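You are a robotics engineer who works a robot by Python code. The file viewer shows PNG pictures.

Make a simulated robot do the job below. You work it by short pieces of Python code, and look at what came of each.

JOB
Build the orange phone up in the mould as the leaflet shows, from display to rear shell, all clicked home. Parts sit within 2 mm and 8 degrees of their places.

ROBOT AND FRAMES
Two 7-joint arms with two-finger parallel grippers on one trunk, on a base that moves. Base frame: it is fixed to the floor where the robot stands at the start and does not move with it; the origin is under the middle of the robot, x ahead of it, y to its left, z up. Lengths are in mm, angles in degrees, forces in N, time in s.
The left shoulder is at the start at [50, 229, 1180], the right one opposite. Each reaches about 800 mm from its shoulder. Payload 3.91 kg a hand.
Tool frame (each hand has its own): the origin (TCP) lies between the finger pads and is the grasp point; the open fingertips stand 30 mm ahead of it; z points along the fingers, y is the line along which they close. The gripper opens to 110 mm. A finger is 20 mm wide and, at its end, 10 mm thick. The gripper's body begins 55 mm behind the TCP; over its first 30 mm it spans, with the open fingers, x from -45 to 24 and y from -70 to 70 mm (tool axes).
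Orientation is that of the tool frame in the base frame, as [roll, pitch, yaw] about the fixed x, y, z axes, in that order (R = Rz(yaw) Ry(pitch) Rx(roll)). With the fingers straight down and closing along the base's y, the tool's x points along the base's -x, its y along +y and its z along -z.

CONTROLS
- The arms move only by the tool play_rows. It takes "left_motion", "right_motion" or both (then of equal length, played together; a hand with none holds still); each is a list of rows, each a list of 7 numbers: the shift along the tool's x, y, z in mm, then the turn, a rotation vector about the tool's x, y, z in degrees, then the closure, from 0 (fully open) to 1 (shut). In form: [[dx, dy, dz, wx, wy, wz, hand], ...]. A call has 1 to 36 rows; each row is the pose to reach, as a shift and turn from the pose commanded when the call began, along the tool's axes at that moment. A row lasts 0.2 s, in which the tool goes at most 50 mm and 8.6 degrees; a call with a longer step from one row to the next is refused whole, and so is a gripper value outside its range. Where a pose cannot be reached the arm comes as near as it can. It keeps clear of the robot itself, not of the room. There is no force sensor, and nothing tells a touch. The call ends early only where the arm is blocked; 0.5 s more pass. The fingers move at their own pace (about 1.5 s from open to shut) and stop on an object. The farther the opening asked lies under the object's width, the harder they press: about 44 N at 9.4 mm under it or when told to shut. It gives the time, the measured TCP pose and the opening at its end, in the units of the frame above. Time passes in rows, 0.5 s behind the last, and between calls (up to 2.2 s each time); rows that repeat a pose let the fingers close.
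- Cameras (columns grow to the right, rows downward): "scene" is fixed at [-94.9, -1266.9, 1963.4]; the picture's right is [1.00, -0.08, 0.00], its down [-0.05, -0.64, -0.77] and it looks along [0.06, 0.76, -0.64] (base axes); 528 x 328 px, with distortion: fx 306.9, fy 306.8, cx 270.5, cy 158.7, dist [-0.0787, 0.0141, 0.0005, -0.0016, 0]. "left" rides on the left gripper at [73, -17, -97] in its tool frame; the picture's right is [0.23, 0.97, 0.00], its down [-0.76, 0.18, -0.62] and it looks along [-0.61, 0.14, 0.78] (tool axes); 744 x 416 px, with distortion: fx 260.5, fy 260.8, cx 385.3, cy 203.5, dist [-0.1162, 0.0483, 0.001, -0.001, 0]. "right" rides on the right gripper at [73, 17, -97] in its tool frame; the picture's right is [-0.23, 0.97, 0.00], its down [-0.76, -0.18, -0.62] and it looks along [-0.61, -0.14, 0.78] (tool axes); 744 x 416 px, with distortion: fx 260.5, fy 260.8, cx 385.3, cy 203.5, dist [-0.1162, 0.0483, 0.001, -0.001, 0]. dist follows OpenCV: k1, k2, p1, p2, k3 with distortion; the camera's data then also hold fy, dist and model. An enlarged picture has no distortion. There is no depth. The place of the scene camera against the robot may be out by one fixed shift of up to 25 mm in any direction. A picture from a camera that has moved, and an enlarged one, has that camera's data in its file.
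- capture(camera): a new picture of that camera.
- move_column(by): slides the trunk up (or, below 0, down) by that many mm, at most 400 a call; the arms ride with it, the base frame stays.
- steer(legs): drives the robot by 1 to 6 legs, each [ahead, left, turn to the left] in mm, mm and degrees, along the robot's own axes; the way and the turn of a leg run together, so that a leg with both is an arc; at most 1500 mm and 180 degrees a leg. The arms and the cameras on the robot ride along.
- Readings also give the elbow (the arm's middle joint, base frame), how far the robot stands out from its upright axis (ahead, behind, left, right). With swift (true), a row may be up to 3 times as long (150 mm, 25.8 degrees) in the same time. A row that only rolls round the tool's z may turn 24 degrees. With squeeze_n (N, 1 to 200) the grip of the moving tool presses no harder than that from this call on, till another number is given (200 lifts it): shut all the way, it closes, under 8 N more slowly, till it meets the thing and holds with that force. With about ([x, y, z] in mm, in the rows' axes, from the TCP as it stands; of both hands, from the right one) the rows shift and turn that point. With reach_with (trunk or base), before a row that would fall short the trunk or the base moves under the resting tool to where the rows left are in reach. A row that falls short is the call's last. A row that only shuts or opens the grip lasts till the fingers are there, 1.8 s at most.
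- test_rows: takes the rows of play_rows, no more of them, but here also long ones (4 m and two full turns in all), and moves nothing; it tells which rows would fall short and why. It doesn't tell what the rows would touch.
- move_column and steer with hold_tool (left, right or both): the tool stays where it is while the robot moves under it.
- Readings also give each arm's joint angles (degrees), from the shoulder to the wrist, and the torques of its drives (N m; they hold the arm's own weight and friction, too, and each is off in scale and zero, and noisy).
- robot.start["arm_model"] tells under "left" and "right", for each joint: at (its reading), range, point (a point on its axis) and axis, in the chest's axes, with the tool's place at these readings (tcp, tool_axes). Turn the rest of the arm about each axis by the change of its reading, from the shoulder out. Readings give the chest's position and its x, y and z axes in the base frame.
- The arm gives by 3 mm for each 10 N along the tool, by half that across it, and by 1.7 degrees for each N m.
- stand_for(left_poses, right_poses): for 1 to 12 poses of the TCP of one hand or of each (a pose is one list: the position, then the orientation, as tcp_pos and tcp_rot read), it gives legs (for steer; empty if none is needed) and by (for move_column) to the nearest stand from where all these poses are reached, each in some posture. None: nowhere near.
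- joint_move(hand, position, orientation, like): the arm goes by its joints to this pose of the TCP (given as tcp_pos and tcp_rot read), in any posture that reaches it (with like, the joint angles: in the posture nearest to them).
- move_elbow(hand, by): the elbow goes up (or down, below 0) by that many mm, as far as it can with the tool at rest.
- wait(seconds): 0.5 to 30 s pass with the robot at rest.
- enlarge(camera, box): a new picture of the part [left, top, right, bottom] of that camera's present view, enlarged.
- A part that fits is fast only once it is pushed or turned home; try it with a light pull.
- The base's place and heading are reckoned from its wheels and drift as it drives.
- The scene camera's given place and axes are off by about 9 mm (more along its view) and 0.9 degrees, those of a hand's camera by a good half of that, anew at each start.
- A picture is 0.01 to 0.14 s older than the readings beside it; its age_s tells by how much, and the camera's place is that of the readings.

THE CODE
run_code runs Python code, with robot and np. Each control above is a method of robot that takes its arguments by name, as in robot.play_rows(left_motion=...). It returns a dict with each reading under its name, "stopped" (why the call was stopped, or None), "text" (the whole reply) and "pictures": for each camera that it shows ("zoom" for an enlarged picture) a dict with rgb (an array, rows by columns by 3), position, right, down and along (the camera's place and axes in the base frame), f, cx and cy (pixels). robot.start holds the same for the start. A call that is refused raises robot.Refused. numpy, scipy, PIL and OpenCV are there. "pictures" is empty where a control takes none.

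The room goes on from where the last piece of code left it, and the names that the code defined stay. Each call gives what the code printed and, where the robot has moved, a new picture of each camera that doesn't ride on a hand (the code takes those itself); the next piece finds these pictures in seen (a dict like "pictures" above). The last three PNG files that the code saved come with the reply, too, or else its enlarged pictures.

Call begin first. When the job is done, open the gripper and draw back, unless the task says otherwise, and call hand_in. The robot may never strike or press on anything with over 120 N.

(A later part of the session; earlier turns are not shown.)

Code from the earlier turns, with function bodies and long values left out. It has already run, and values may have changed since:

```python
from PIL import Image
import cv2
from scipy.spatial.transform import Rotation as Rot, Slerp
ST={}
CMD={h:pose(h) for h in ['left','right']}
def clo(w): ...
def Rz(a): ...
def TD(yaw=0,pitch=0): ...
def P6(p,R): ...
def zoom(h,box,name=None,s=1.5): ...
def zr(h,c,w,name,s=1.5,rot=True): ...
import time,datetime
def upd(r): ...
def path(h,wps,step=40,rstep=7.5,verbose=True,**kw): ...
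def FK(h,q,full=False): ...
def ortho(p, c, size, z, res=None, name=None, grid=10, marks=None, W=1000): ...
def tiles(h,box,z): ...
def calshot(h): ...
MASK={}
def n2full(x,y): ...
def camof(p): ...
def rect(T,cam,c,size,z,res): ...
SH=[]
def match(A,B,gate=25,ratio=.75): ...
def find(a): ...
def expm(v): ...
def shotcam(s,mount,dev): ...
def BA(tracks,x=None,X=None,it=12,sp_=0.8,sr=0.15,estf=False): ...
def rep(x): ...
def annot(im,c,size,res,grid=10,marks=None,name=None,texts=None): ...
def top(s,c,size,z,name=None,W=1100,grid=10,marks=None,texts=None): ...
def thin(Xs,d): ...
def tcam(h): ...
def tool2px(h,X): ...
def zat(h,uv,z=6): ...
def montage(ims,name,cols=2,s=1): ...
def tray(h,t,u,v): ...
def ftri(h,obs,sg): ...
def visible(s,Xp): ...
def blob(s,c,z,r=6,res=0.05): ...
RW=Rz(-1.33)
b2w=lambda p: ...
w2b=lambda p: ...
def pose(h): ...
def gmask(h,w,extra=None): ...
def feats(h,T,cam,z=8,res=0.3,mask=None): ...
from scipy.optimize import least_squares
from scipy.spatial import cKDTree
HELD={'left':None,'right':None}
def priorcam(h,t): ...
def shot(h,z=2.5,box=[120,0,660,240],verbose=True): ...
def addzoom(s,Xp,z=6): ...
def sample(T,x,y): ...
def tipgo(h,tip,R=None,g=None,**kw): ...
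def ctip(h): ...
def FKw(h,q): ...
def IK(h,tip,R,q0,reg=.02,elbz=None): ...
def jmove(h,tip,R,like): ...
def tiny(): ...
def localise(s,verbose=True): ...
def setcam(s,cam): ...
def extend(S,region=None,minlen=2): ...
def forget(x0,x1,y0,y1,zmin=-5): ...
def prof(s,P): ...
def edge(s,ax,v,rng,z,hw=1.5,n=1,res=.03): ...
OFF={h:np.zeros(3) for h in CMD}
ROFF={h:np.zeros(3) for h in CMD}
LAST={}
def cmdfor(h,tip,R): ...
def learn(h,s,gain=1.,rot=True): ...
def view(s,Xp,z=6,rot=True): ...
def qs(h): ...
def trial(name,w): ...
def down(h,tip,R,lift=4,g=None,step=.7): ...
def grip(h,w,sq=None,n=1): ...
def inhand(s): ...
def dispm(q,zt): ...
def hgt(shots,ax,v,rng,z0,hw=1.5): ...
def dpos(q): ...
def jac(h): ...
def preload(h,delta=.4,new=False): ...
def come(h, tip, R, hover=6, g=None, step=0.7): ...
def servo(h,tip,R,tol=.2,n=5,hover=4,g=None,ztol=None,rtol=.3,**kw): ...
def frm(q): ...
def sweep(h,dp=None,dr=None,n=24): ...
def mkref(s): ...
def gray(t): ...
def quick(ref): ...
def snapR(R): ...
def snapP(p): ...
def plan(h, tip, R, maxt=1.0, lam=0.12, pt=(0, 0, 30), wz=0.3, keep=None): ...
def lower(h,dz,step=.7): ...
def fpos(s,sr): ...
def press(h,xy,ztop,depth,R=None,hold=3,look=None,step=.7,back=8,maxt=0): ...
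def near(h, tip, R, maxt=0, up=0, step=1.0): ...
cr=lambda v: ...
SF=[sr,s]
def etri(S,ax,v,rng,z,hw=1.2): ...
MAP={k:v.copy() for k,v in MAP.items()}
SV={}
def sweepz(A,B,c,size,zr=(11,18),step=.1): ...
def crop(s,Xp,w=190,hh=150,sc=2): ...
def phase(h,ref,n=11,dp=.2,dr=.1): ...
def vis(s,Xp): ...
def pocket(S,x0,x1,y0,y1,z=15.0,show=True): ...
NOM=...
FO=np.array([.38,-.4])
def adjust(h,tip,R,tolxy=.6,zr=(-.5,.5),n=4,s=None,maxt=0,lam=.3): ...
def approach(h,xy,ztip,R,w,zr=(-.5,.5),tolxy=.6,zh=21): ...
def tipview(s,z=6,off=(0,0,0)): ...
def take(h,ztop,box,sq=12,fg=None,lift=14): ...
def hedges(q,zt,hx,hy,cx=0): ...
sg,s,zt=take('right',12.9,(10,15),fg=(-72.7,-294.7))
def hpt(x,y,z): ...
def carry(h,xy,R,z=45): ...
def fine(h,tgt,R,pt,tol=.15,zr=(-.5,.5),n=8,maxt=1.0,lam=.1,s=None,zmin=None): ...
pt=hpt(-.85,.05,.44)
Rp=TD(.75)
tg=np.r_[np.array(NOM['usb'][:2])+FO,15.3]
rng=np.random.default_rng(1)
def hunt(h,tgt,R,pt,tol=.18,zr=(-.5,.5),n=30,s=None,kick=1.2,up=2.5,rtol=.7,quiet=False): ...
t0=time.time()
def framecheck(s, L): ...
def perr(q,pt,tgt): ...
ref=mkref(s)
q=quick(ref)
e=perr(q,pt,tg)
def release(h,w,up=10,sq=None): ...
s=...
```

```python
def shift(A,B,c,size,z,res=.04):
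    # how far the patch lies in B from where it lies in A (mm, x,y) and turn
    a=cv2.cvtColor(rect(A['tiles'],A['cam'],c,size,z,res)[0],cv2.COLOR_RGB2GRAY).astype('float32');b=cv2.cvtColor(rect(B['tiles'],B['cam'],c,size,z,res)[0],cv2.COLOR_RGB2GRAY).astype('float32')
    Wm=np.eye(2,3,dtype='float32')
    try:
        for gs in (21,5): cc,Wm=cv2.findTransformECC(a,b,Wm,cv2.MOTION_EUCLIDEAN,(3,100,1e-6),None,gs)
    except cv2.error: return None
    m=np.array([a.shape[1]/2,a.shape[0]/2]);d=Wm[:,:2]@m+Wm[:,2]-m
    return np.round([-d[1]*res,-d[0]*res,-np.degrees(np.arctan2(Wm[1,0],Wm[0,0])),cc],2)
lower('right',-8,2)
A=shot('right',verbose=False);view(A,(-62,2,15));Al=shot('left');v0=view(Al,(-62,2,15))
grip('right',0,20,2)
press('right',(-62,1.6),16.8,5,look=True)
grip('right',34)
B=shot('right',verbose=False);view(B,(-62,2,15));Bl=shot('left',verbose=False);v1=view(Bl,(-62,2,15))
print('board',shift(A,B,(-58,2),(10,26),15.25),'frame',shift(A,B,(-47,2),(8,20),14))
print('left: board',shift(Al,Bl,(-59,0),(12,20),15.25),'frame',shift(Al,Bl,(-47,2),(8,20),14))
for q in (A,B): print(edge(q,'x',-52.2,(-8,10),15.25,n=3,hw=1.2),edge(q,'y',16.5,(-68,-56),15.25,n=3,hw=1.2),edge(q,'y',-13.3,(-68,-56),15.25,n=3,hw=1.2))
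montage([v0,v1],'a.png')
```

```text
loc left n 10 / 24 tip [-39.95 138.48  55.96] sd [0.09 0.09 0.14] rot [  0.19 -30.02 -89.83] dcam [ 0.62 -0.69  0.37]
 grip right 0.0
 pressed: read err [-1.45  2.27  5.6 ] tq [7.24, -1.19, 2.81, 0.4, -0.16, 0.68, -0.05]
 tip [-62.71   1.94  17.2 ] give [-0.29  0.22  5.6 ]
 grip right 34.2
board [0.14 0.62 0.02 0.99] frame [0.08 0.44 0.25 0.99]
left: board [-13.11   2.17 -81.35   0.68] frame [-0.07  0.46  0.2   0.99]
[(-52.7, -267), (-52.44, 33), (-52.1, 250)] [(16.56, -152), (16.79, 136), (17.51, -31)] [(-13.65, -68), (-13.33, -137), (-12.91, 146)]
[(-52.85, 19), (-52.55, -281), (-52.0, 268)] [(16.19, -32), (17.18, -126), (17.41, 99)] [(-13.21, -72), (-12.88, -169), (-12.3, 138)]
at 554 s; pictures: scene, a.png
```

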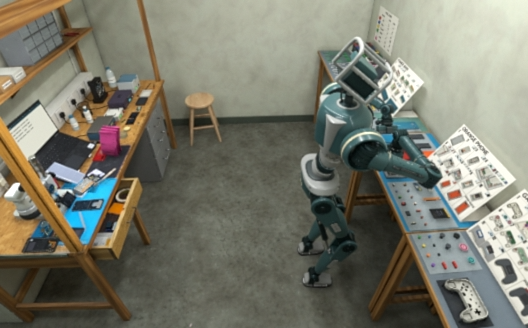

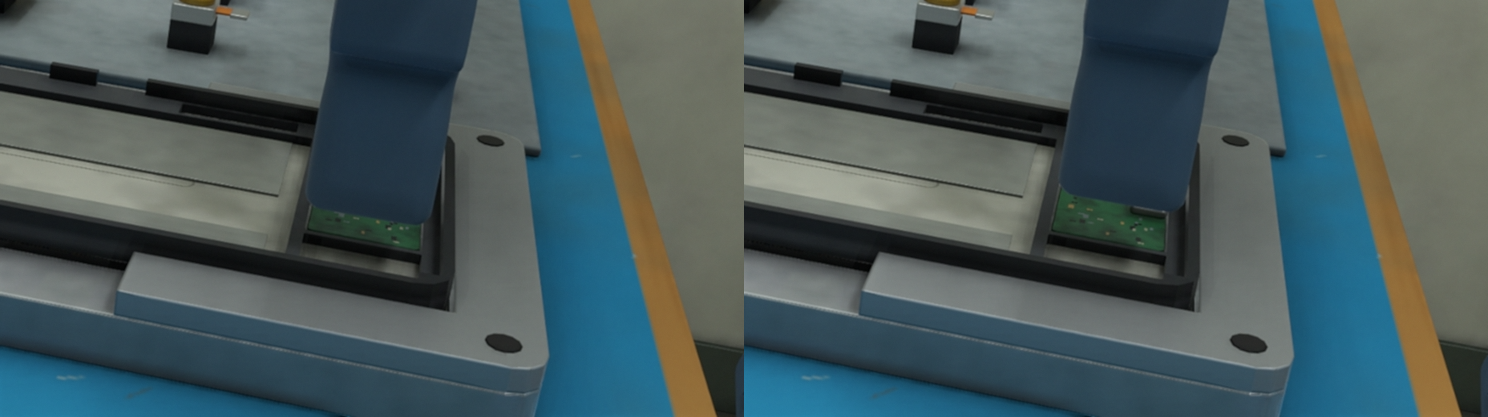

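```python
FILLED={'usb'}
def frameoff(s,show=False,excl=()):
    A=[];b=[];nm=[];o=s['cam'][0]
    for k,(cx,cy,sx,sy) in NOM.items():
        if k in FILLED or k in excl: continue
        hx,hy=sx/2+.35,sy/2+.35
        for ax,sg in [('x',-1),('x',1),('y',-1),('y',1)]:
            i=0 if ax=='x' else 1;v=(cx,cy)[i]+sg*(hx,hy)[i];m0=(cx,cy)[1-i];L=(hx,hy)[1-i]
            if k=='main' and ax=='y': m0,L=42,5
            for m in ([m0] if L<14 else np.linspace(m0-L+8,m0+L-8,int(L/9)+1)):
                hw=min(L*.55,5);P=np.array((v,m,15.) if i==0 else (m,v,15.));kk=(o[i]-v)*sg/(o[2]-15)
                dP=np.array([0,hw,0]) if i==0 else np.array([hw,0,0])
                if abs(kk)>1 or not all(vis(s,P+d) for d in(dP,-dP)): continue
                e=edge(s,ax,v+FO[i],(m-hw,m+hw),15. if kk>0 else 13.35,hw=.9,n=2)
                e=[a for a in e if a[1]*sg<-60]
                if not e: continue
                e=max(e,key=lambda a:abs(a[1]))[0]
                A.append([1,0,-m] if i==0 else [0,1,m]);b.append(e-v);nm.append('%s%s%+d%s'%(k,ax,sg,'o' if kk>0 else 'f'))
    A=np.array(A,float);b=np.array(b)
    f=lambda u:np.r_[A@[u[0],u[1],np.radians(u[2])]-b,u[2]*.2,(u[:2]-FO)*.02]
    u=least_squares(f,np.r_[FO,0],loss='cauchy',f_scale=.07).x;r=f(u)[:-3]
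    print(' frameoff',u,'n x,y',int(A[:,0].sum()),int(A[:,1].sum()),'mad %.2f'%np.median(np.abs(r)))
    if show: print([(a,round(c,2)) for a,c in zip(nm,-r)])
    return u
for i in (1,2,3,8): frameoff(SF[i],show=i==1)
def inspect(h,c,z=15.,zt=38,extra=()):
    tipgo(h,np.r_[ctip(h)[:2],max(ctip(h)[2],zt)],verbose=False)
    tipgo(h,(c[0]+12,c[1]+(-17 if h=='right' else 15),zt),TD(0,-25),0,verbose=False);s=shot(h,verbose=False)
    addzoom(s,(c[0],c[1],z))
    for e in extra: addzoom(s,e)
    return s
s=inspect('right',(-62,2));u=frameoff(s)
print(edge(s,'x',-52,(-8,10),15.1,n=3,hw=1.2),edge(s,'x',-72,(6,14),15.1,n=3,hw=1.2),edge(s,'y',17,(-68,-56),15.1,n=3,hw=1.2),edge(s,'y',-13,(-68,-56),15.1,n=3,hw=1.2))
I=np.array(top(s,(-62,2),(28,40),15.2,W=1000,grid=0));montage([255*(I/255.)**.6],'a.png',1)
```

```text
frameoff [ 0.31 -0.43 -0.02] n x,y 34 30 mad 0.04
[('spkx-1o', np.float64(0.05)), ('spkx+1f', np.float64(0.03)), ('spky-1o', np.float64(-0.01)), ('spky+1f', np.float64(-0.01)), ('motorx-1o', np.float64(0.11)), ('motorx+1f', np.float64(0.08)), ('motory-1f', np.float64(0.02)), ('motory+1f', np.float64(-0.04)), ('jackx-1f', np.float64(0.85)), ('jackx+1f', np.float64(0.08)), ('jacky-1f', np.float64(0.03)), ('jacky+1o', np.float64(0.01)), ('antx-1o', np.float64(0.13)), ('antx+1f', np.float64(0.08)), ('anty-1f', np.float64(0.01)), ('anty+1o', np.float64(0.02)), ('battx-1o', np.float64(0.16)), ('battx-1o', np.float64(0.15)), ('battx-1o', np.float64(0.13)), ('battx-1o', np.float64(0.1)), ('battx+1f', np.float64(-0.05)), ('battx+1f', np.float64(-0.04)), ('battx+1f', np.float64(-0.08)), ('battx+1f', np.float64(-0.09)), ('batty-1f', np.float64(0.04)), ('batty-1f', np.float64(0.02)), ('batty-1f', np.float64(0.03)), ('batty-1f', np.float64(0.04)), ('batty-1f', np.float64(0.05)),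 ('batty+1f', np.float64(-0.02)), ('batty+1f', np.float64(-0.04)), ('batty+1f', np.float64(-0.03)), ('batty+1f', np.float64(-0.04)), ('batty+1f', np.float64(-0.05)), ('mainx-1o', np.float64(0.03)), ('mainx-1o', np.float64(0.03)), ('mainx-1o', np.float64(0.02)), ('mainx-1o', np.float64(0.01)), ('mainx+1f', np.float64(0.0)), ('mainx+1f', np.float64(-0.03)), ('mainx+1f', np.float64(-0.06)), ('mainx+1f', np.float64(-0.05)), ('mainy-1f', np.float64(0.08)), ('mainy+1f', np.float64(-0.04)), ('goldx-1o', np.float64(0.0)), ('goldx+1f', np.float64(-0.08)), ('goldy-1o', np.float64(-0.05)), ('goldy+1f', np.float64(-0.04)), ('bluex-1o', np.float64(-0.01)), ('bluex+1f', np.float64(-0.09)), ('bluey-1o', np.float64(-0.01)), ('bluey+1f', np.float64(-0.06)), ('redx-1o', np.float64(-0.01)), ('redx+1f', np.float64(-0.06)), ('redy-1o', np.float64(0.0)), ('redy+1f', np.float64(-0.03)), ('whitex-1o', np.float64(-0.0)), ('whitex+1f', np.float64(-0.07)), ('whitey-1o', np.float64(0.0)), ('whitey+1f', np.float64(0.02)), ('earx-1o', np.float64(-0.01)), ('earx+1f', np.float64(-0.07)), ('eary-1f', np.float64(0.06)), ('eary+1f', np.float64(0.07))]
 frameoff [ 0.35 -0.37  0.  ] n x,y 23 19 mad 0.02
 frameoff [ 0.39 -0.4  -0.  ] n x,y 12 15 mad 0.02
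 frameoff [ 0.49 -0.39 -0.02] n x,y 12 16 mad 0.03
 frameoff [ 0.31  0.27 -0.1 ] n x,y 12 14 mad 0.04
[(-52.49, -446), (-52.25, 259), (-51.88, 268)] [(-72.6, -195), (-72.2, -206), (-71.96, 275)] [(16.14, -38), (17.15, -305), (17.71, 321)] [(-12.96, -295), (-12.6, -100), (-12.38, 295)]
at 556 s; pictures: scene, a.png
```

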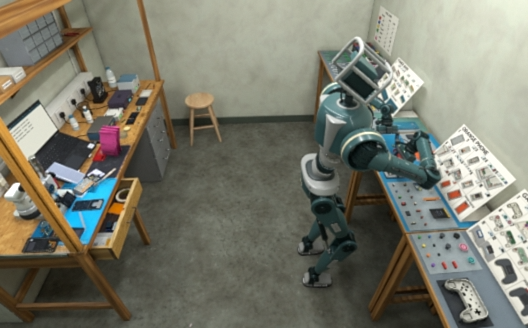

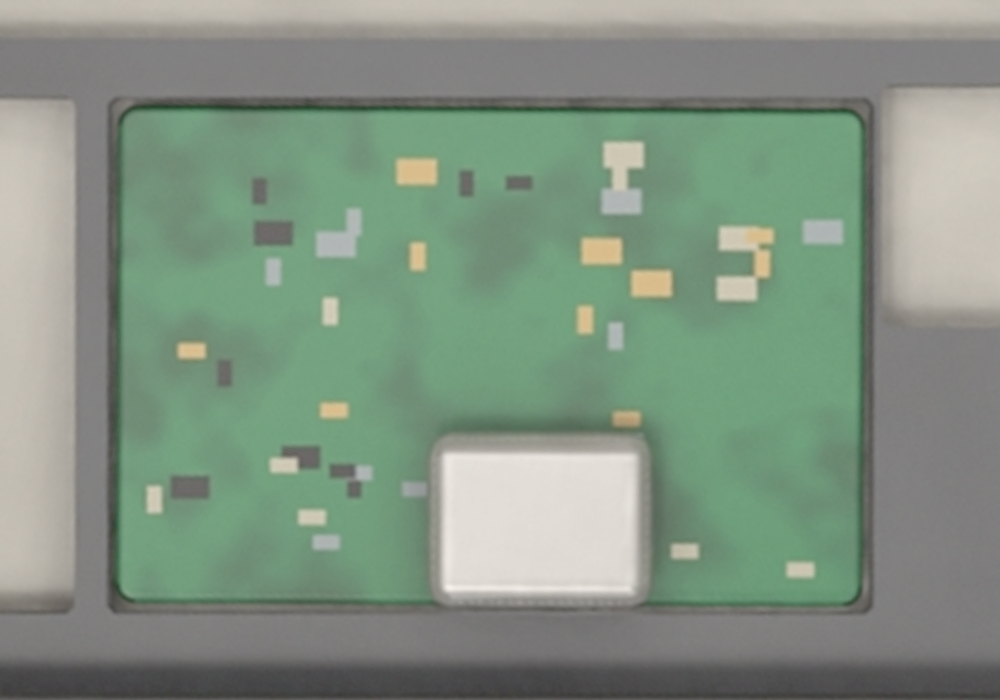

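```python
FO=np.array([.35,0.]);frameoff(A);frameoff(B);u=frameoff(s);FO=u[:2];FA=u[2]
def target(k): 
    c=np.array(NOM[k][:2],float);return Rz(FA)[:2,:2]@c+FO
n2=SV['n2'];n1=SV['n1']
print(edge(n2,'x',-63,(-242,-233),15.5,n=2),edge(n2,'x',-83,(-242,-233),15.5,n=2),edge(n2,'y',-231.3,(-80,-66),15.5,n=2),edge(n2,'y',-244,(-80,-66),15.5,n=2))
h='right';tipgo(h,(-60,-20,50),TD(),clo(21),verbose=False)
carry(h,(-73,-237.8),TD())
s=approach(h,(-73,-237.8),13.6,TD(),21,zr=(-.5,.5),tolxy=.8)
montage([tipview(s,5)],'a.png',1)
```

```text
frameoff [ 0.24 -0.15 -0.09] n x,y 4 2 mad 0.01
 frameoff [ 0.32  0.32 -0.07] n x,y 4 2 mad 0.03
 frameoff [ 0.31  0.27 -0.1 ] n x,y 12 14 mad 0.05
[(-63.08, -199), (-62.8, 328)] [(-82.71, -581), (-82.47, 144)] [(-232.73, -222), (-231.45, 503)] [(-244.39, -183), (-242.79, 266)]
 hover [ -72.98 -237.01   20.51] 25
 adj [ -73.19 -237.85   13.44] err [-0.19 -0.05 -0.16] rot [-0.09  0.09  0.03] n 26 sd 0.09 w 21.0
at 564 s; pictures: scene, a.png
```

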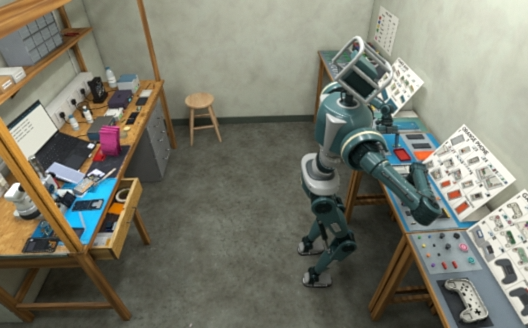

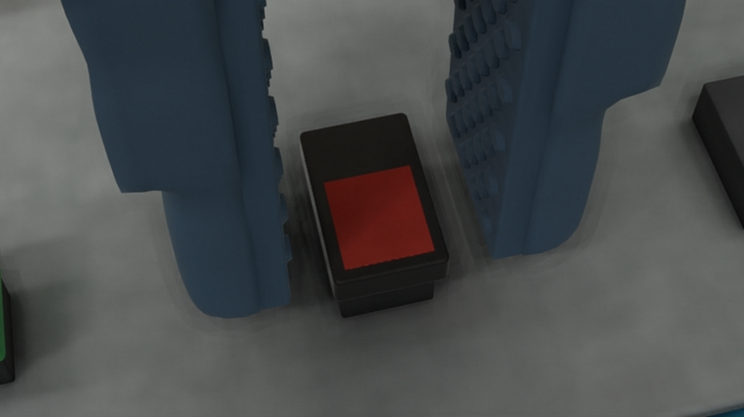

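```python
def inpose(q,zt,ref,zref,c,size,pc,guess):
    # pose in hand of a part whose centre is c in survey shot ref; patch centre pc (rel. to c)
    res=.04;g=np.array(guess,float)
    a=rect(ref['tiles'],ref['cam'],np.array(c)+pc,size,zref,res)[0]
    qq=inhand(q);b=rect(qq['tiles'],qq['cam'],g+pc,(size[0]+5,size[1]+3),zt,res)[0]
    ch=lambda im:(im.astype('float32')@np.array(CH,'float32'))
    a=ch(a);b=ch(b);m=cv2.matchTemplate(b,a,cv2.TM_CCOEFF_NORMED);_,mx,_,loc=cv2.minMaxLoc(m)
    Wm=np.array([[1,0,loc[0]],[0,1,loc[1]]],'float32')
    try: cc,Wm=cv2.findTransformECC(a,b,Wm,cv2.MOTION_EUCLIDEAN,(3,100,1e-6),None,9)
    except cv2.error: cc=-mx
    u=np.array([a.shape[1]/2-.5+pc[1]/res,a.shape[0]/2-.5+pc[0]/res]);v=Wm[:,:2]@u+Wm[:,2]
    x=g[0]+pc[0]-(v[1]-(b.shape[0]/2-.5))*res;y=g[1]+pc[1]-(v[0]-(b.shape[1]/2-.5))*res
    out=np.array([x,y,-np.degrees(np.arctan2(Wm[1,0],Wm[0,0]))]);print(' in hand',out,'cc %.3f'%cc);return out
CH=(.6,.3,.1)
sg,s,zt=take('right',15.5,(10,6.5),fg=(-73,-237.8))
for q in (sg,s): hedges(q,zt,10,6.5,.4);ih=inpose(q,zt,n2,15.5,(-72.77,-237.92),(13.2,11.4),np.array([-2.9,0]),(.4,0))
montage([top(inhand(q),(0,0),(30,24),zt,W=600,grid=5) for q in (sg,s)],'a.png')
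```

```text
grip right 12.3
 grasp tip [ -73.19 -237.76   13.49] [-0.1   0.12  0.02] zt 2.01 w 12.3 12.3
 hand far [(10.05, 452), (10.53, 31)] near [(-9.72, 64), (-9.41, -81), (-8.25, 296)] y [[(-6.38, -249), (-6.14, 41)], [(5.56, 79), (6.31, 92)]]
 in hand [ 0.29 -0.24 -0.02] cc 0.852
 hand far [(10.06, 564), (10.36, -28)] near [(-9.95, -56), (-9.4, -76), (-8.25, 256)] y [[(-6.61, 50), (-6.38, -299)], [(5.56, 71), (6.32, 74)]]
 in hand [ 0.28 -0.25 -0.12] cc 0.814
at 569 s; pictures: scene, a.png
```

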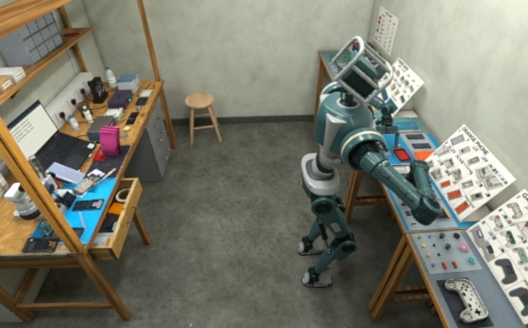

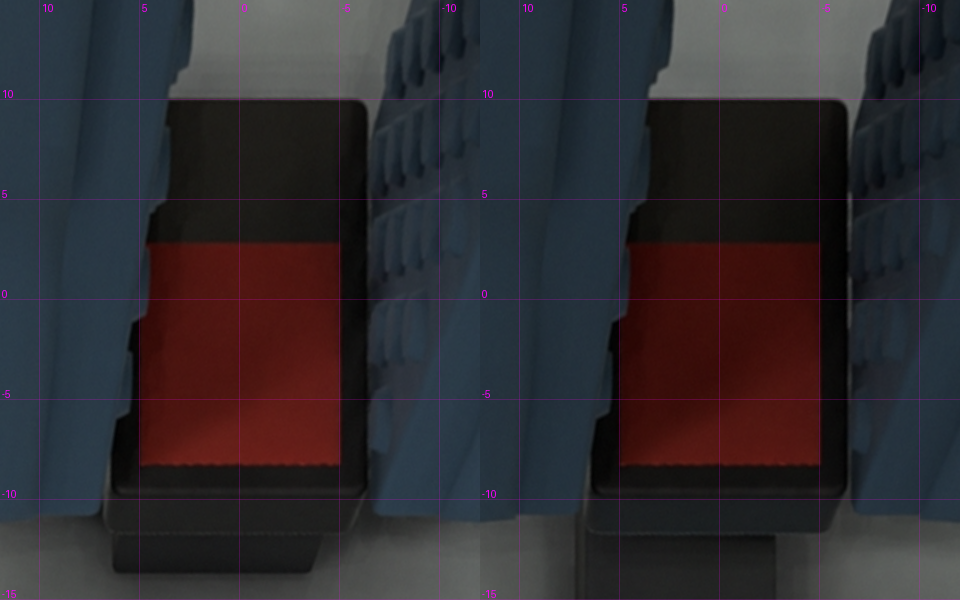

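```python
def updframe(s,excl=(),gain=1.):
    global FO,FA
    u=frameoff(s,excl=excl);FO=FO+gain*(u[:2]-FO);FA=FA+gain*(u[2]-FA);return u
def frameoff(s,show=False,excl=()):
    A=[];b=[];nm=[];o=s['cam'][0]
    for k,(cx,cy,sx,sy) in NOM.items():
        if k in FILLED or k in excl: continue
        hx,hy=sx/2+.35,sy/2+.35
        for ax,sg in [('x',-1),('x',1),('y',-1),('y',1)]:
            i=0 if ax=='x' else 1;v=(cx,cy)[i]+sg*(hx,hy)[i];m0=(cx,cy)[1-i];L=(hx,hy)[1-i]
            if k=='main' and ax=='y': m0,L=42,5
            if k=='jack' and ax=='x' and sg<0: continue
            for m in ([m0] if L<14 else np.linspace(m0-L+8,m0+L-8,int(L/9)+1)):
                hw=min(L*.55,5);P=np.array((v,m,15.) if i==0 else (m,v,15.));kk=(o[i]-v)*sg/(o[2]-15)
                dP=np.array([0,hw,0]) if i==0 else np.array([hw,0,0])
                if abs(kk)>1 or not all(vis(s,P+d) for d in(dP,-dP)): continue
                e=edge(s,ax,v+FO[i],(m-hw,m+hw),15. if kk>0 else 13.35,hw=1.1,n=2)
                e=[a for a in e if a[1]*sg<-60]
                if not e: continue
                e=max(e,key=lambda a:abs(a[1]))[0]
                A.append([1,0,-m] if i==0 else [0,1,m]);b.append(e-v);nm.append('%s%s%+d%s'%(k,ax,sg,'o' if kk>0 else 'f'))
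    if len(b)<2: print(' frameoff: too few');return np.r_[FO,FA]
    A=np.array(A,float);b=np.array(b)
    f=lambda u:np.r_[A@[u[0],u[1],np.radians(u[2])]-b,(u[2]-FA)*.3,(u[:2]-FO)*.03]
    u=least_squares(f,np.r_[FO,FA],loss='soft_l1',f_scale=.07).x
    u=least_squares(f,u,loss='cauchy',f_scale=.07).x;r=f(u)[:-3]
    print(' frameoff',u,'n x,y',int(A[:,0].sum()),int(A[:,1].sum()),'mad %.2f'%np.median(np.abs(r)))
    if show: print([(a,round(float(c),2)) for a,c in zip(nm,-r)])
    return u
def place(h,k,ih,zb,tipz,yaw0=0,tol=.17,zr=(0,1.1),c=None,Rx_=None,first=True,n=40):
    # ih: (x,y,yaw) in hand, zb: bottom of the part relative to tips, tipz: lowest tip height
    pt=hpt(ih[0],ih[1],zb);tgf=(lambda:target(k)) if c is None else (lambda:Rz(FA)[:2,:2]@np.array(c)+FO)
    R=TD(yaw0+FA-ih[2]) if Rx_ is None else Rx_
    t=tgf()-(R@(pt-[0,0,30]))[:2]
    if first:
        carry(h,t,R);near(h,(t[0],t[1],tipz+5),R);s=shot(h,verbose=False);learn(h,s);print(' hover',s['tip'],s['n']);updframe(s)
        t=tgf()-(R@(pt-[0,0,30]))[:2];near(h,(t[0],t[1],tipz+1),R)
    s=None
    for j in range(3):
        tg=np.r_[tgf(),tipz+zb];s=hunt(h,tg,R,pt,tol=tol,zr=zr,s=s,n=n,quiet=True);updframe(s)
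        e=perr(s,pt,np.r_[tgf(),tipz+zb]);print(' against frame',e)
        s['good']=s['good'] and np.all(np.abs(e[:2])<np.array(tol)+.05)
        if s['good']: break
    s['pt']=pt;return s
ih=(.3,-.03,0)
s=place('right','spk',ih,-2.49,18.6);v=tipview(s);hedges(s,zt,10,6.5,.3)
montage([v],'a.png',1)
```

```text
hover [-62.35  25.54  23.48] 32
 frameoff [ 0.21  0.36 -0.11] n x,y 3 3 mad 0.03
 hunt 2 tip [-62.49  25.85  18.87] err [ 0.07 -0.14  0.27] rot [ 0.29 -0.25 -0.03] n 27 sd 0.05 w 12.3 GOOD
 frameoff [ 0.2   0.36 -0.09] n x,y 3 3 mad 0.03
 against frame [ 0.08 -0.13  0.27]
 hand far [(10.04, 425), (11.7, -88)] near [(-11.64, -263), (-9.7, 155), (-8.23, 345)] y [[(-6.37, -232), (-6.14, 47)], [(5.56, 71), (6.31, 92)]]
at 578 s; pictures: scene, a.png
```

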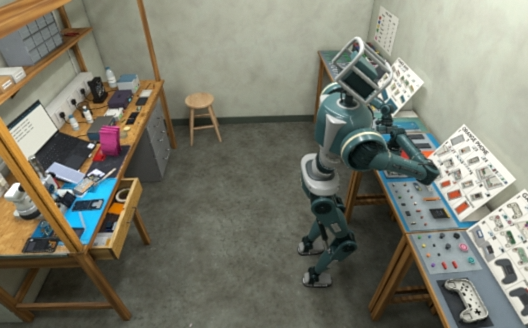

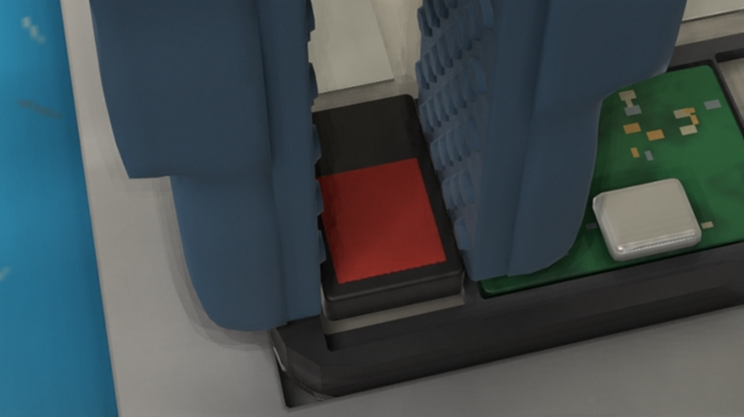

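```python
s,v=release('right',17)
lower('right',-10,3)
FILLED.add('spk')
A=inspect('right',(-62,20));updframe(A)
def look(s,c,size,z,W=600): 
    I=np.array(top(s,c,size,z,W=W,grid=0));return (255*(I/255.)**.6).astype('uint8')
def gaps(s,k,z,hw=1.0,fr=.4):
    cx,cy,sx,sy=NOM[k];c=target(k)
    print(' ',k,'c',c,'far',edge(s,'x',c[0]+sx/2,(c[1]-sy*fr/2,c[1]+sy*fr/2),z,n=2,hw=hw),'near',edge(s,'x',c[0]-sx/2,(c[1]-sy*fr/2,c[1]+sy*fr/2),z,n=2,hw=hw),'left',edge(s,'y',c[1]+sy/2,(c[0]-sx*fr/2,c[0]+sx*fr/2),z,n=2,hw=hw),'right',edge(s,'y',c[1]-sy/2,(c[0]-sx*fr/2,c[0]+sx*fr/2),z,n=2,hw=hw))
def patchpos(s,k,z,rel,hw=.9):
    # rel: (x0,x1,y0,y1) of a marking relative to the part's centre
    c=target(k);x0,x1,y0,y1=rel;ry=(c[1]+y0*.7+y1*.3,c[1]+y0*.3+y1*.7);rx=(c[0]+x0*.7+x1*.3,c[0]+x0*.3+x1*.7)
    e=np.array([edge(s,'x',c[0]+x0,ry,z,hw=hw)-c[0]-x0,edge(s,'x',c[0]+x1,ry,z,hw=hw)-c[0]-x1,edge(s,'y',c[1]+y0,rx,z,hw=hw)-c[1]-y0,edge(s,'y',c[1]+y1,rx,z,hw=hw)-c[1]-y1])
    print(' ',k,'off centre x %.2f y %.2f'%(e[:2].mean(),e[2:].mean()),e)
patchpos(A,'spk',17.85,(-8.5,2.5,-5,5))
montage([v,look(A,target('spk'),(28,28),17,417)],'a.png')
```

```text
released tip [-62.53  25.9   18.46] w 17.3
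 frameoff [ 0.3   0.28 -0.16] n x,y 9 12 mad 0.03
  spk off centre x -0.03 y 0.03 [-0.02 -0.04  0.03  0.03]
at 582 s; pictures: scene, a.png
```

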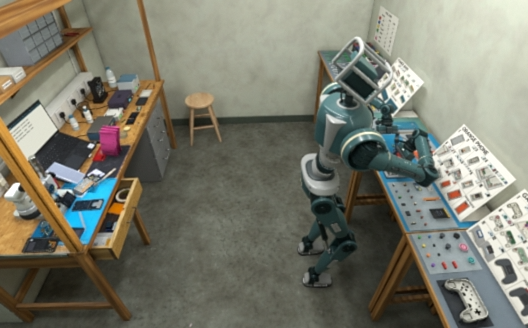

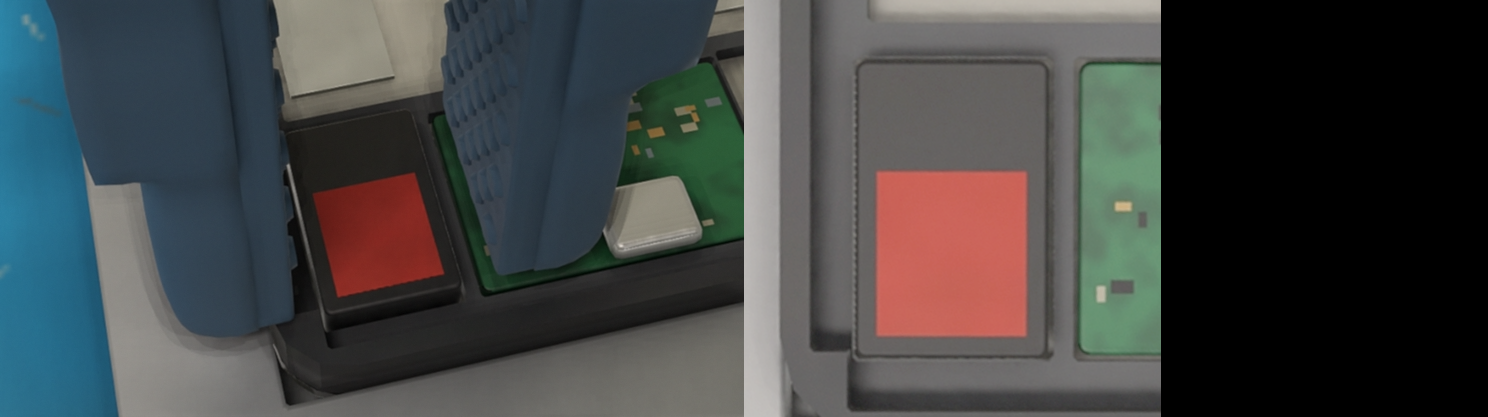

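```python
h='right'
tipgo(h,(-60,22,35),TD(),1.,verbose=False);upd(robot.wait(seconds=.6))
near(h,(-60,22.5,22),TD());s=shot(h,verbose=False);learn(h,s);print(s['tip'],s['w'])
press(h,(-60,22.5),17.85,5,look=True)
B=inspect('right',(-62,20));updframe(B);patchpos(B,'spk',17.85,(-8.5,2.5,-5,5))
print(edge(n2,'x',-59,(-356,-353.5),14.5,n=2),edge(n2,'x',-83,(-356,-353.5),14.5,n=2),edge(n2,'y',-352,(-75,-67),14.5,n=3),edge(n2,'y',-357,(-75,-67),14.5,n=2))
print('pads',edge(n2,'x',-61,(-355.5,-354),14.5),edge(n2,'x',-67,(-355.5,-354),14.5),edge(n2,'x',-75,(-355.5,-354),14.5),edge(n2,'x',-81,(-355.5,-354),14.5),edge(n2,'y',-353.2,(-66,-62),14.5,hw=.6),edge(n2,'y',-356.3,(-66,-62),14.5,hw=.5),edge(n2,'y',-353.2,(-80,-76),14.5,hw=.6),edge(n2,'y',-356.3,(-80,-76),14.5,hw=.5))
montage([look(B,target('spk'),(28,28),17,417)],'a.png',1)
```

```text
[-59.96  22.83  22.33] 41.8
 pressed: read err [-1.23  1.17  4.2 ] tq [7.8, -1.88, 4.0, 0.66, -0.2, 0.85, -0.04]
 tip [-60.1   22.38  17.43] give [-0.14 -0.45  4.1 ]
 frameoff [ 0.36  0.37 -0.12] n x,y 9 12 mad 0.03
  spk off centre x -0.09 y -0.01 [-0.09 -0.08 -0.01 -0.01]
[(-58.88, -409), (-58.22, 14)] [(-83.03, -37), (-82.73, 575)] [(-352.22, -370), (-351.05, -552), (-350.73, 33)] [(-357.81, -39), (-357.12, 595)]
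pads -60.82 -66.81 -74.84 -80.82 -353.18 -356.39 -353.18 -356.38
at 597 s; pictures: scene, a.png
```

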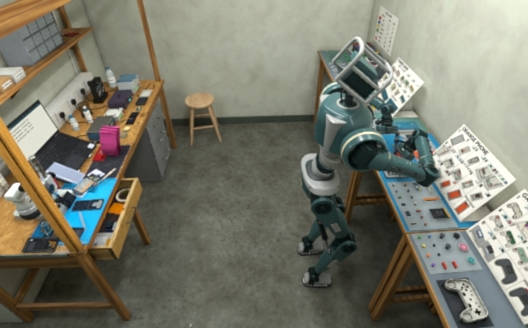

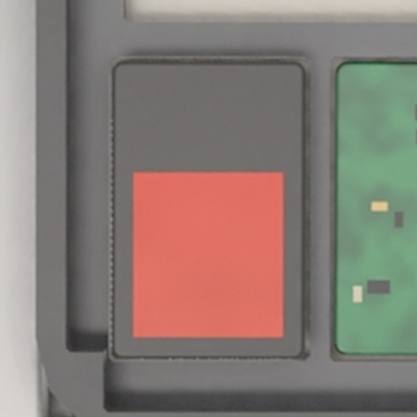

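```python
def shut(h):
    if ST[h+'_grip_width']>.8:
        path(h,[(None,None,1.)]*2,verbose=False,squeeze_n=25)
        for k in range(6):
            if ST[h+'_grip_width']<.8: break
            upd(robot.wait(seconds=.6))
    assert ST[h+'_grip_width']<1
def push(h,xy,ztop,R=None,depth=6,tolxy=.7):
    R=TD() if R is None else R
    tipgo(h,np.r_[ctip(h)[:2],max(ctip(h)[2],34)],verbose=False)
    tipgo(h,(xy[0],xy[1],34),R,verbose=False);shut(h)
    near(h,(xy[0],xy[1],max(ztop+3,21)),R);s=shot(h,verbose=False);learn(h,s)
    return press(h,xy,ztop,depth,R,look=True)
push('right',(-60,22.5),17.85)
h='right';carry(h,(-60,-100),TD(45),z=55);carry(h,(-70.8,-354.8),TD(90),z=45)
s=approach(h,(-70.8,-354.8),12.6,TD(90),32,zr=(-.5,.45),tolxy=.8)
montage([tipview(s,5)],'a.png',1)
```

```text
pressed: read err [-0.61  0.39  4.8 ] tq [7.37, -0.7, 3.01, 0.77, -0.12, 0.5, -0.01]
 tip [-60.24  22.59  17.39] give [-0.04  0.11  5.24]
 grip right 31.9
 hover [ -70.66 -354.06   21.33] 26
 adj [ -70.07 -355.15   13.46] err [ 0.73 -0.35  0.86] rot [ 0.09  0.08 -0.02] n 1 sd 0.52 w 31.9
 adj [ -72.35 -354.32   11.63] err [-1.55  0.48 -0.97] rot [0.08 0.24 0.06] n 1 sd 0.97 w 31.9
 adj [ -69.83 -356.01   14.17] err [ 0.97 -1.21  1.57] rot [0.12 0.01 0.15] n 2 sd 0.66 w 31.9
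 adj [ -71.28 -354.83   13.16] err [-0.48 -0.03  0.56] rot [ 0.07 -0.    0.14] n 1 sd 0.82 w 31.9
at 625 s; pictures: scene, a.png
```

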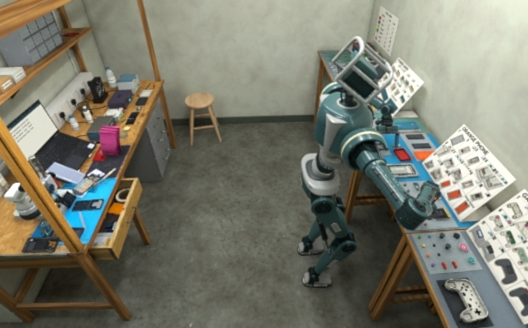

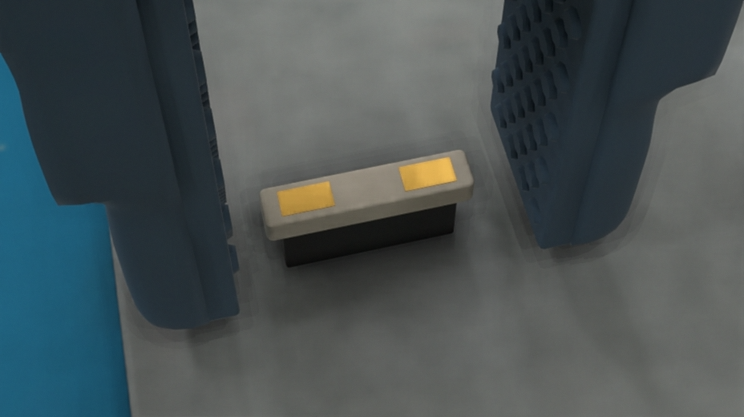

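```python
localise(s);print(len(s['F']['n']),s['cam0'][0])
q=MAP['X'];k=(np.abs(q[:,0]+70)<120)&(q[:,1]<-290);print(len(np.unique(q[k],axis=0)))
Pc=(q-s['cam0'][0])@s['cam0'][1]
top(s,(-60,-370),(260,200),8,'a.png',W=800,marks=[a for a in np.unique(q[k],axis=0)],grid=20)
```

```text
loc right n 1 / 6 tip [ -71.28 -354.83   13.16] sd [0.65 0.25 0.82] rot [-0.   -0.07 90.14] dcam [ 1.36 -0.55  1.06]
496 [ -89.24 -424.63  139.46]
63
at 625 s; pictures: a.png
```

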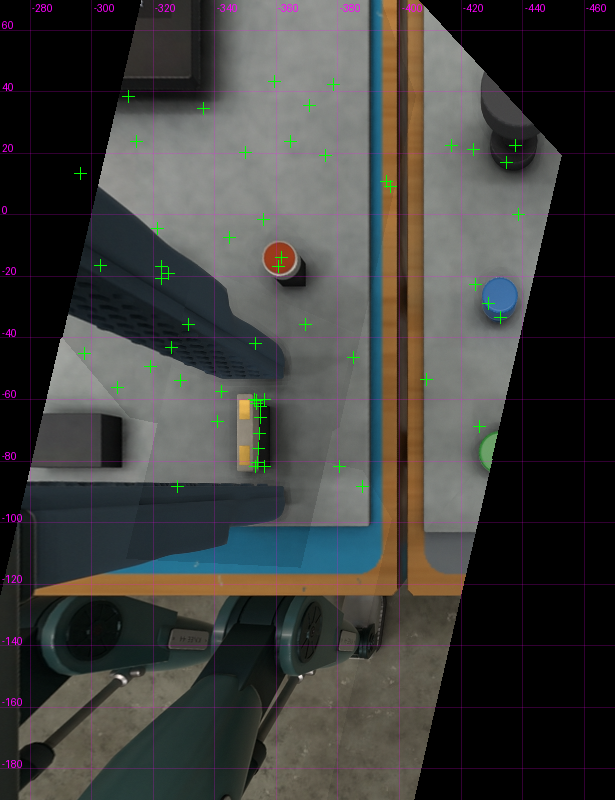

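```python
def equalise(T):
    if len(T)<2: return
    g=np.linspace(-1.3,1.3,200);x,y=np.meshgrid(g,np.linspace(-.9,.3,100));S=[sample([t],x,y) for t in T];A=[];b=[]
    for i in range(len(T)):
        for j in range(i):
            m=S[i][1]&S[j][1]&(S[i][0].max(2)<245)&(S[j][0].max(2)<245)&(S[i][0].mean(2)>30)
            if m.sum()>20:
                r=np.zeros(len(T));r[i]=1;r[j]=-1;A.append(r);b.append(np.median(np.log(S[j][0][m].mean(1)+.5)-np.log(S[i][0][m].mean(1)+.5)))
    if not A: return
    A.append(np.ones(len(T))*.1);b.append(0);k=np.linalg.lstsq(np.array(A),np.array(b),rcond=None)[0]
    for t,a in zip(T,k): t['rgb']=np.clip(np.asarray(t['rgb'])*np.exp(a)+.5,0,255).astype('uint8')
RS=.25;SC=(15,-232);SS=(240,320)
def band(im,ok):
    g=np.log(im.astype('float32').mean(2)+5);w=ok.astype('float32')
    G=lambda s_:cv2.GaussianBlur(g*w,(0,0),s_)/(cv2.GaussianBlur(w,(0,0),s_)+1e-3)
    return (G(2)-G(10))*w
PB={'ear':(-75,-105,4,8),'motor':(-75,-150,5,5),'jack':(-75,-192,7,4),'spk':(-73,-238,10,7),'usb':(-73,-295,10,15),'ant':(-71,-355,12,3),'gold':(-17,-108,10,6),'blue':(-17,-152,10,5),'red':(-17,-196,10,4),'white':(-17,-240,10,4),'long':(-16,-284,12,5),'short':(-17,-323,7,4),'fp':(-17,-363,6,6),'main':(44,-127,14,30),'shield':(100,-133,14,35),'flex':(78,-216,50,7),'batt':(78,-307,48,31)}
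def sheetimg(s,cam,mask):
    im,ok,x,y=rect(s['tiles'][:4],cam,SC,SS,3.0,RS);u,v=n2full(x,y)
    ok=ok&(cv2.remap(mask,u.astype('float32'),v.astype('float32'),cv2.INTER_NEAREST)>0)
    m=np.zeros(ok.shape,'uint8');px=lambda P:np.stack([(SC[1]+SS[1]/2-P[:,1])/RS,(SC[0]+SS[0]/2-P[:,0])/RS],1).astype('int32')
    cv2.fillConvexPoly(m,px(np.array([[-98,-78],[-98,-387],[130,-387],[130,-78.]])),1)
    o=cam[0]
    for cx,cy,hx,hy in PB.values():
        P=np.array([[cx+a*(hx+4),cy+b*(hy+4),z] for a in(-1,1) for b in(-1,1) for z in(3,17.)]);P=o+(P-o)*((3-o[2])/(P[:,2:]-o[2]))
        cv2.fillConvexPoly(m,cv2.convexHull(px(P)),0)
    ok=cv2.erode((ok&(m>0)).astype('uint8'),np.ones((7,7),'uint8'))>0
    return band(im,ok),ok
acc=0;wsum=0
for q in [SH[i] for i in (0,1,2,3,4,6,7,8)]+[SV['n1'],SV['n2'],SV['o1'],SV['o2']]:
    q4=dict(q);q4['tiles']=[dict(t) for t in q['tiles'][:4]];equalise(q4['tiles'])
    b,ok=sheetimg(q4,q['cam'],q.get('mask',MASK[q['h']]));w=cv2.GaussianBlur(cv2.erode(ok.astype('uint8'),np.ones((9,9),'uint8')).astype('float32'),(0,0),2)*ok
    acc=acc+b*w;wsum=wsum+w
SREF=(acc/(wsum+1e-6)).astype('float32');SOK=wsum>.5
def sheetmatch(s,cam):
    b,ok=sheetimg(s,cam,s['mask']);P=36;Rr=14;Xs=[];ns=[];cs=[]
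    for i in range(P+Rr,b.shape[0]-P-Rr,36):
        for j in range(P+Rr,b.shape[1]-P-Rr,36):
            m=ok[i-P:i+P,j-P:j+P]
            if m.mean()<.75 or SOK[i-P:i+P,j-P:j+P].mean()<.75: continue
            c=cv2.matchTemplate(SREF[i-P-Rr:i+P+Rr,j-P-Rr:j+P+Rr],b[i-P:i+P,j-P:j+P].astype('float32'),cv2.TM_CCOEFF_NORMED);_,mx,_,(u,v)=cv2.minMaxLoc(c)
            if mx<.65 or not(0<u<2*Rr and 0<v<2*Rr): continue
            du=u-Rr+.5*(c[v,u-1]-c[v,u+1])/(c[v,u-1]-2*mx+c[v,u+1]);dv=v-Rr+.5*(c[v-1,u]-c[v+1,u])/(c[v-1,u]-2*mx+c[v+1,u])
            W0=np.array([SC[0]+SS[0]/2-i*RS,SC[1]+SS[1]/2-j*RS,3.]);Pc=(W0-cam[0])@cam[1]
            Xs.append(W0-[dv*RS,du*RS,0]);ns.append(Pc[:2]/Pc[2]);cs.append(mx)
    return np.array(Xs).reshape(-1,3),np.array(ns).reshape(-1,2),np.array(cs)
def localise(s,verbose=True,usesheet=True):
    h=s['h'];o0,C0=s['cam0'];F=s['F']
    Pc=(MAP['X']-o0)@C0;ok=Pc[:,2]>30;idx=np.where(ok)[0];n=Pc[ok,:2]/Pc[ok,2:]
    tree=cKDTree(n);I=[];J=[]
    for i,nb in enumerate(tree.query_ball_point(F['n'],0.028)):
        if not nb: continue
        nb=idx[nb];d=np.linalg.norm(MAP['de'][nb]-F['de'][i],axis=1);k=d.argmin()
        if d[k]<250: I.append(i);J.append(nb[k])
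    I=np.array(I,int);J=np.array(J,int);nI=len(I)
    Xm=MAP['X'][J];ob=F['n'][I];sg=np.sqrt(0.07**2+(0.04*F['sz'][I])**2)*1.3
    if usesheet:
        a,b,c=sheetmatch(s,s['cam0']);Xm=np.r_[Xm,a];ob=np.r_[ob,b];sg=np.r_[sg,.1+.4*(1-c)]
    sig=sg/np.linalg.norm(Xm-o0,axis=1)
    ps=np.array([1.,1,1]+[np.radians(.15)]*3)
    def rs(v):
        Pc=(Xm-o0-v[:3])@(expm(v[3:])@C0);return (Pc[:,:2]/Pc[:,2:]-ob)/sig[:,None]
    v=np.zeros(6)
    for c in [20,10,5,3,2,1.5,1.5,1.5]:
        r=rs(v);e=np.linalg.norm(r,axis=1);w=1/(1+(e/c)**2)
        Jm=np.stack([((rs(v+np.eye(6)[a]*ps[a]*1e-3)-r)*w[:,None]).ravel()/(ps[a]*1e-3) for a in range(6)],1)
        Hm=Jm.T@Jm+np.diag(1/ps**2);v=v-np.linalg.solve(Hm,Jm.T@(r*w[:,None]).ravel()+v/ps**2)
    e=np.linalg.norm(rs(v),axis=1);setcam(s,(o0+v[:3],expm(v[3:])@C0));s['inl']=Xm[:nI][e[:nI]<2];s['inlI']=I[e[:nI]<2];s['inl2']=Xm[nI:][e[nI:]<2]
    a=s['tip']-s['cam'][0];A=np.c_[np.eye(3),-np.array([[0,-a[2],a[1]],[a[2],0,-a[0]],[-a[1],a[0],0]])]
    s['sd']=np.sqrt(np.diag(A@np.linalg.inv(Hm)@A.T));s['n']=int((e<2).sum())
    if verbose: print('loc',h,'n',s['n'],'(sheet %d)'%len(s['inl2']),'/',len(e),'tip',s['tip'],'sd',s['sd'],'rot',s['rot'],'dcam',v[:3])
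def shot(h,z=2.5,box=[120,0,660,240],verbose=True):
    T=tiles(h,box,z);equalise(T);s=dict(h=h,tiles=T,w=ST[h+'_grip_width'],cmd=CMD[h]);s['cam0']=priorcam(h,T[0])
    s['mask']=gmask(h,s['w'],HELD[h]);s['F']=feats(h,T,s['cam0'],mask=s['mask']);localise(s,verbose);return s
print(SV['o2']['tip']);q=dict(SV['o2']);localise(q)
print(sg['tip']);q=dict(sg);localise(q)
s=shot('right');tipview(s)
print('strip',edge(s,'x',-60.82,(-355.5,-354),14.5),edge(s,'x',-80.82,(-355.5,-354),14.5),edge(s,'y',-353.18,(-66,-62),14.5,hw=.6),edge(s,'y',-356.39,(-66,-62),14.5,hw=.5))
Image.fromarray(np.clip(128+SREF*3000,0,255).astype('uint8')).resize((640,480)).save('a.png')
```

```text
[ -68.04 -300.84   49.62]
loc right n 160 (sheet 130) / 193 tip [ -68.05 -300.85   49.66] sd [0.02 0.03 0.04] rot [ -0.22 -12.19   0.08] dcam [-1.53 -0.04 -0.08]
[ -73.19 -237.76   13.49]
loc right n 86 (sheet 59) / 111 tip [ -73.13 -237.71   13.56] sd [0.02 0.03 0.03] rot [-0.12  0.17  0.02] dcam [-0.93  1.34 -0.15]
loc right n 27 (sheet 27) / 40 tip [ -70.56 -355.37   11.63] sd [0.09 0.13 0.2 ] rot [ 0.05 -0.03 90.14] dcam [ 2.19 -0.98 -0.4 ]
strip -60.91 -80.86 -352.97 -356.11
at 625 s; pictures: a.png
```

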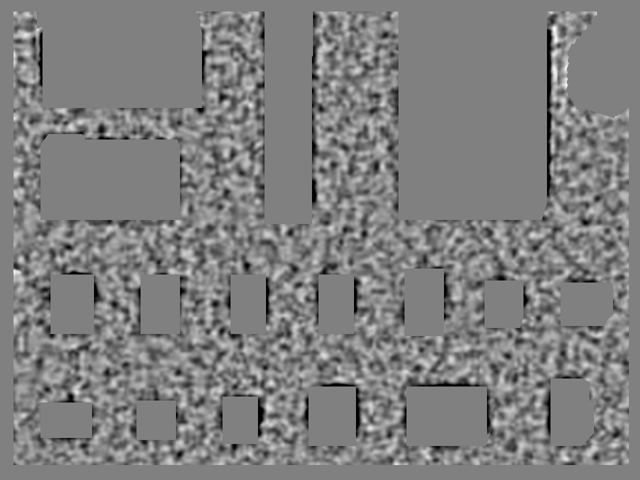

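```python
learn('right',s)
s=adjust('right',(-70.8,-355.1,12.6),TD(90),1.,(-.5,.5))
sg,s,zt=take('right',14.5,(2.5,12),fg=(-71,-355))
def hpatch(q,zt,rel,c=(0,0),hw=1.):
    q=inhand(q);x0,x1,y0,y1=rel;c=np.array(c,float)
    ry=(c[1]+y0*.75+y1*.25,c[1]+y0*.25+y1*.75);rx=(c[0]+x0*.75+x1*.25,c[0]+x0*.25+x1*.75)
    e=np.array([edge(q,'x',c[0]+x0,ry,zt,hw=hw)-x0,edge(q,'x',c[0]+x1,ry,zt,hw=hw)-x1,edge(q,'y',c[1]+y0,rx,zt,hw=hw)-y0,edge(q,'y',c[1]+y1,rx,zt,hw=hw)-y1])
    print(' patch -> centre x %.2f y %.2f'%(e[:2].mean(),e[2:].mean()),e);return e
for q in (sg,s): hpatch(q,zt,(-1.6,1.6,4,10),(.5,0),.7);hpatch(q,zt,(-1.6,1.6,-10,-4),(.5,0),.7)
print(edge(sg,'y',-353.18,(-66,-62),14.5,hw=.6),edge(sg,'y',-356.39,(-66,-62),14.5,hw=.5))
montage([top(inhand(q),(0,0),(16,32),zt,W=700,grid=5) for q in (sg,s)],'a.png')
```

```text
adj [ -70.46 -354.51   12.7 ] err [0.34 0.59 0.1 ] rot [0.04 0.1  0.16] n 31 sd 0.17 w 31.9
 grip right 23.2
 grasp tip [ -70.51 -354.41   12.84] [ 0.09 -0.02 90.14] zt 1.66 w 23.2 23.2
 patch -> centre x 0.31 y -0.03 [-0.01  0.62  0.   -0.06]
 patch -> centre x -0.03 y -0.04 [-0.01 -0.05 -0.02 -0.06]
 patch -> centre x -0.05 y -0.03 [-0.02 -0.08  0.   -0.06]
 patch -> centre x -0.03 y -0.04 [-0.01 -0.05 -0.02 -0.07]
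-352.85 -356.01
at 630 s; pictures: scene, a.png
```

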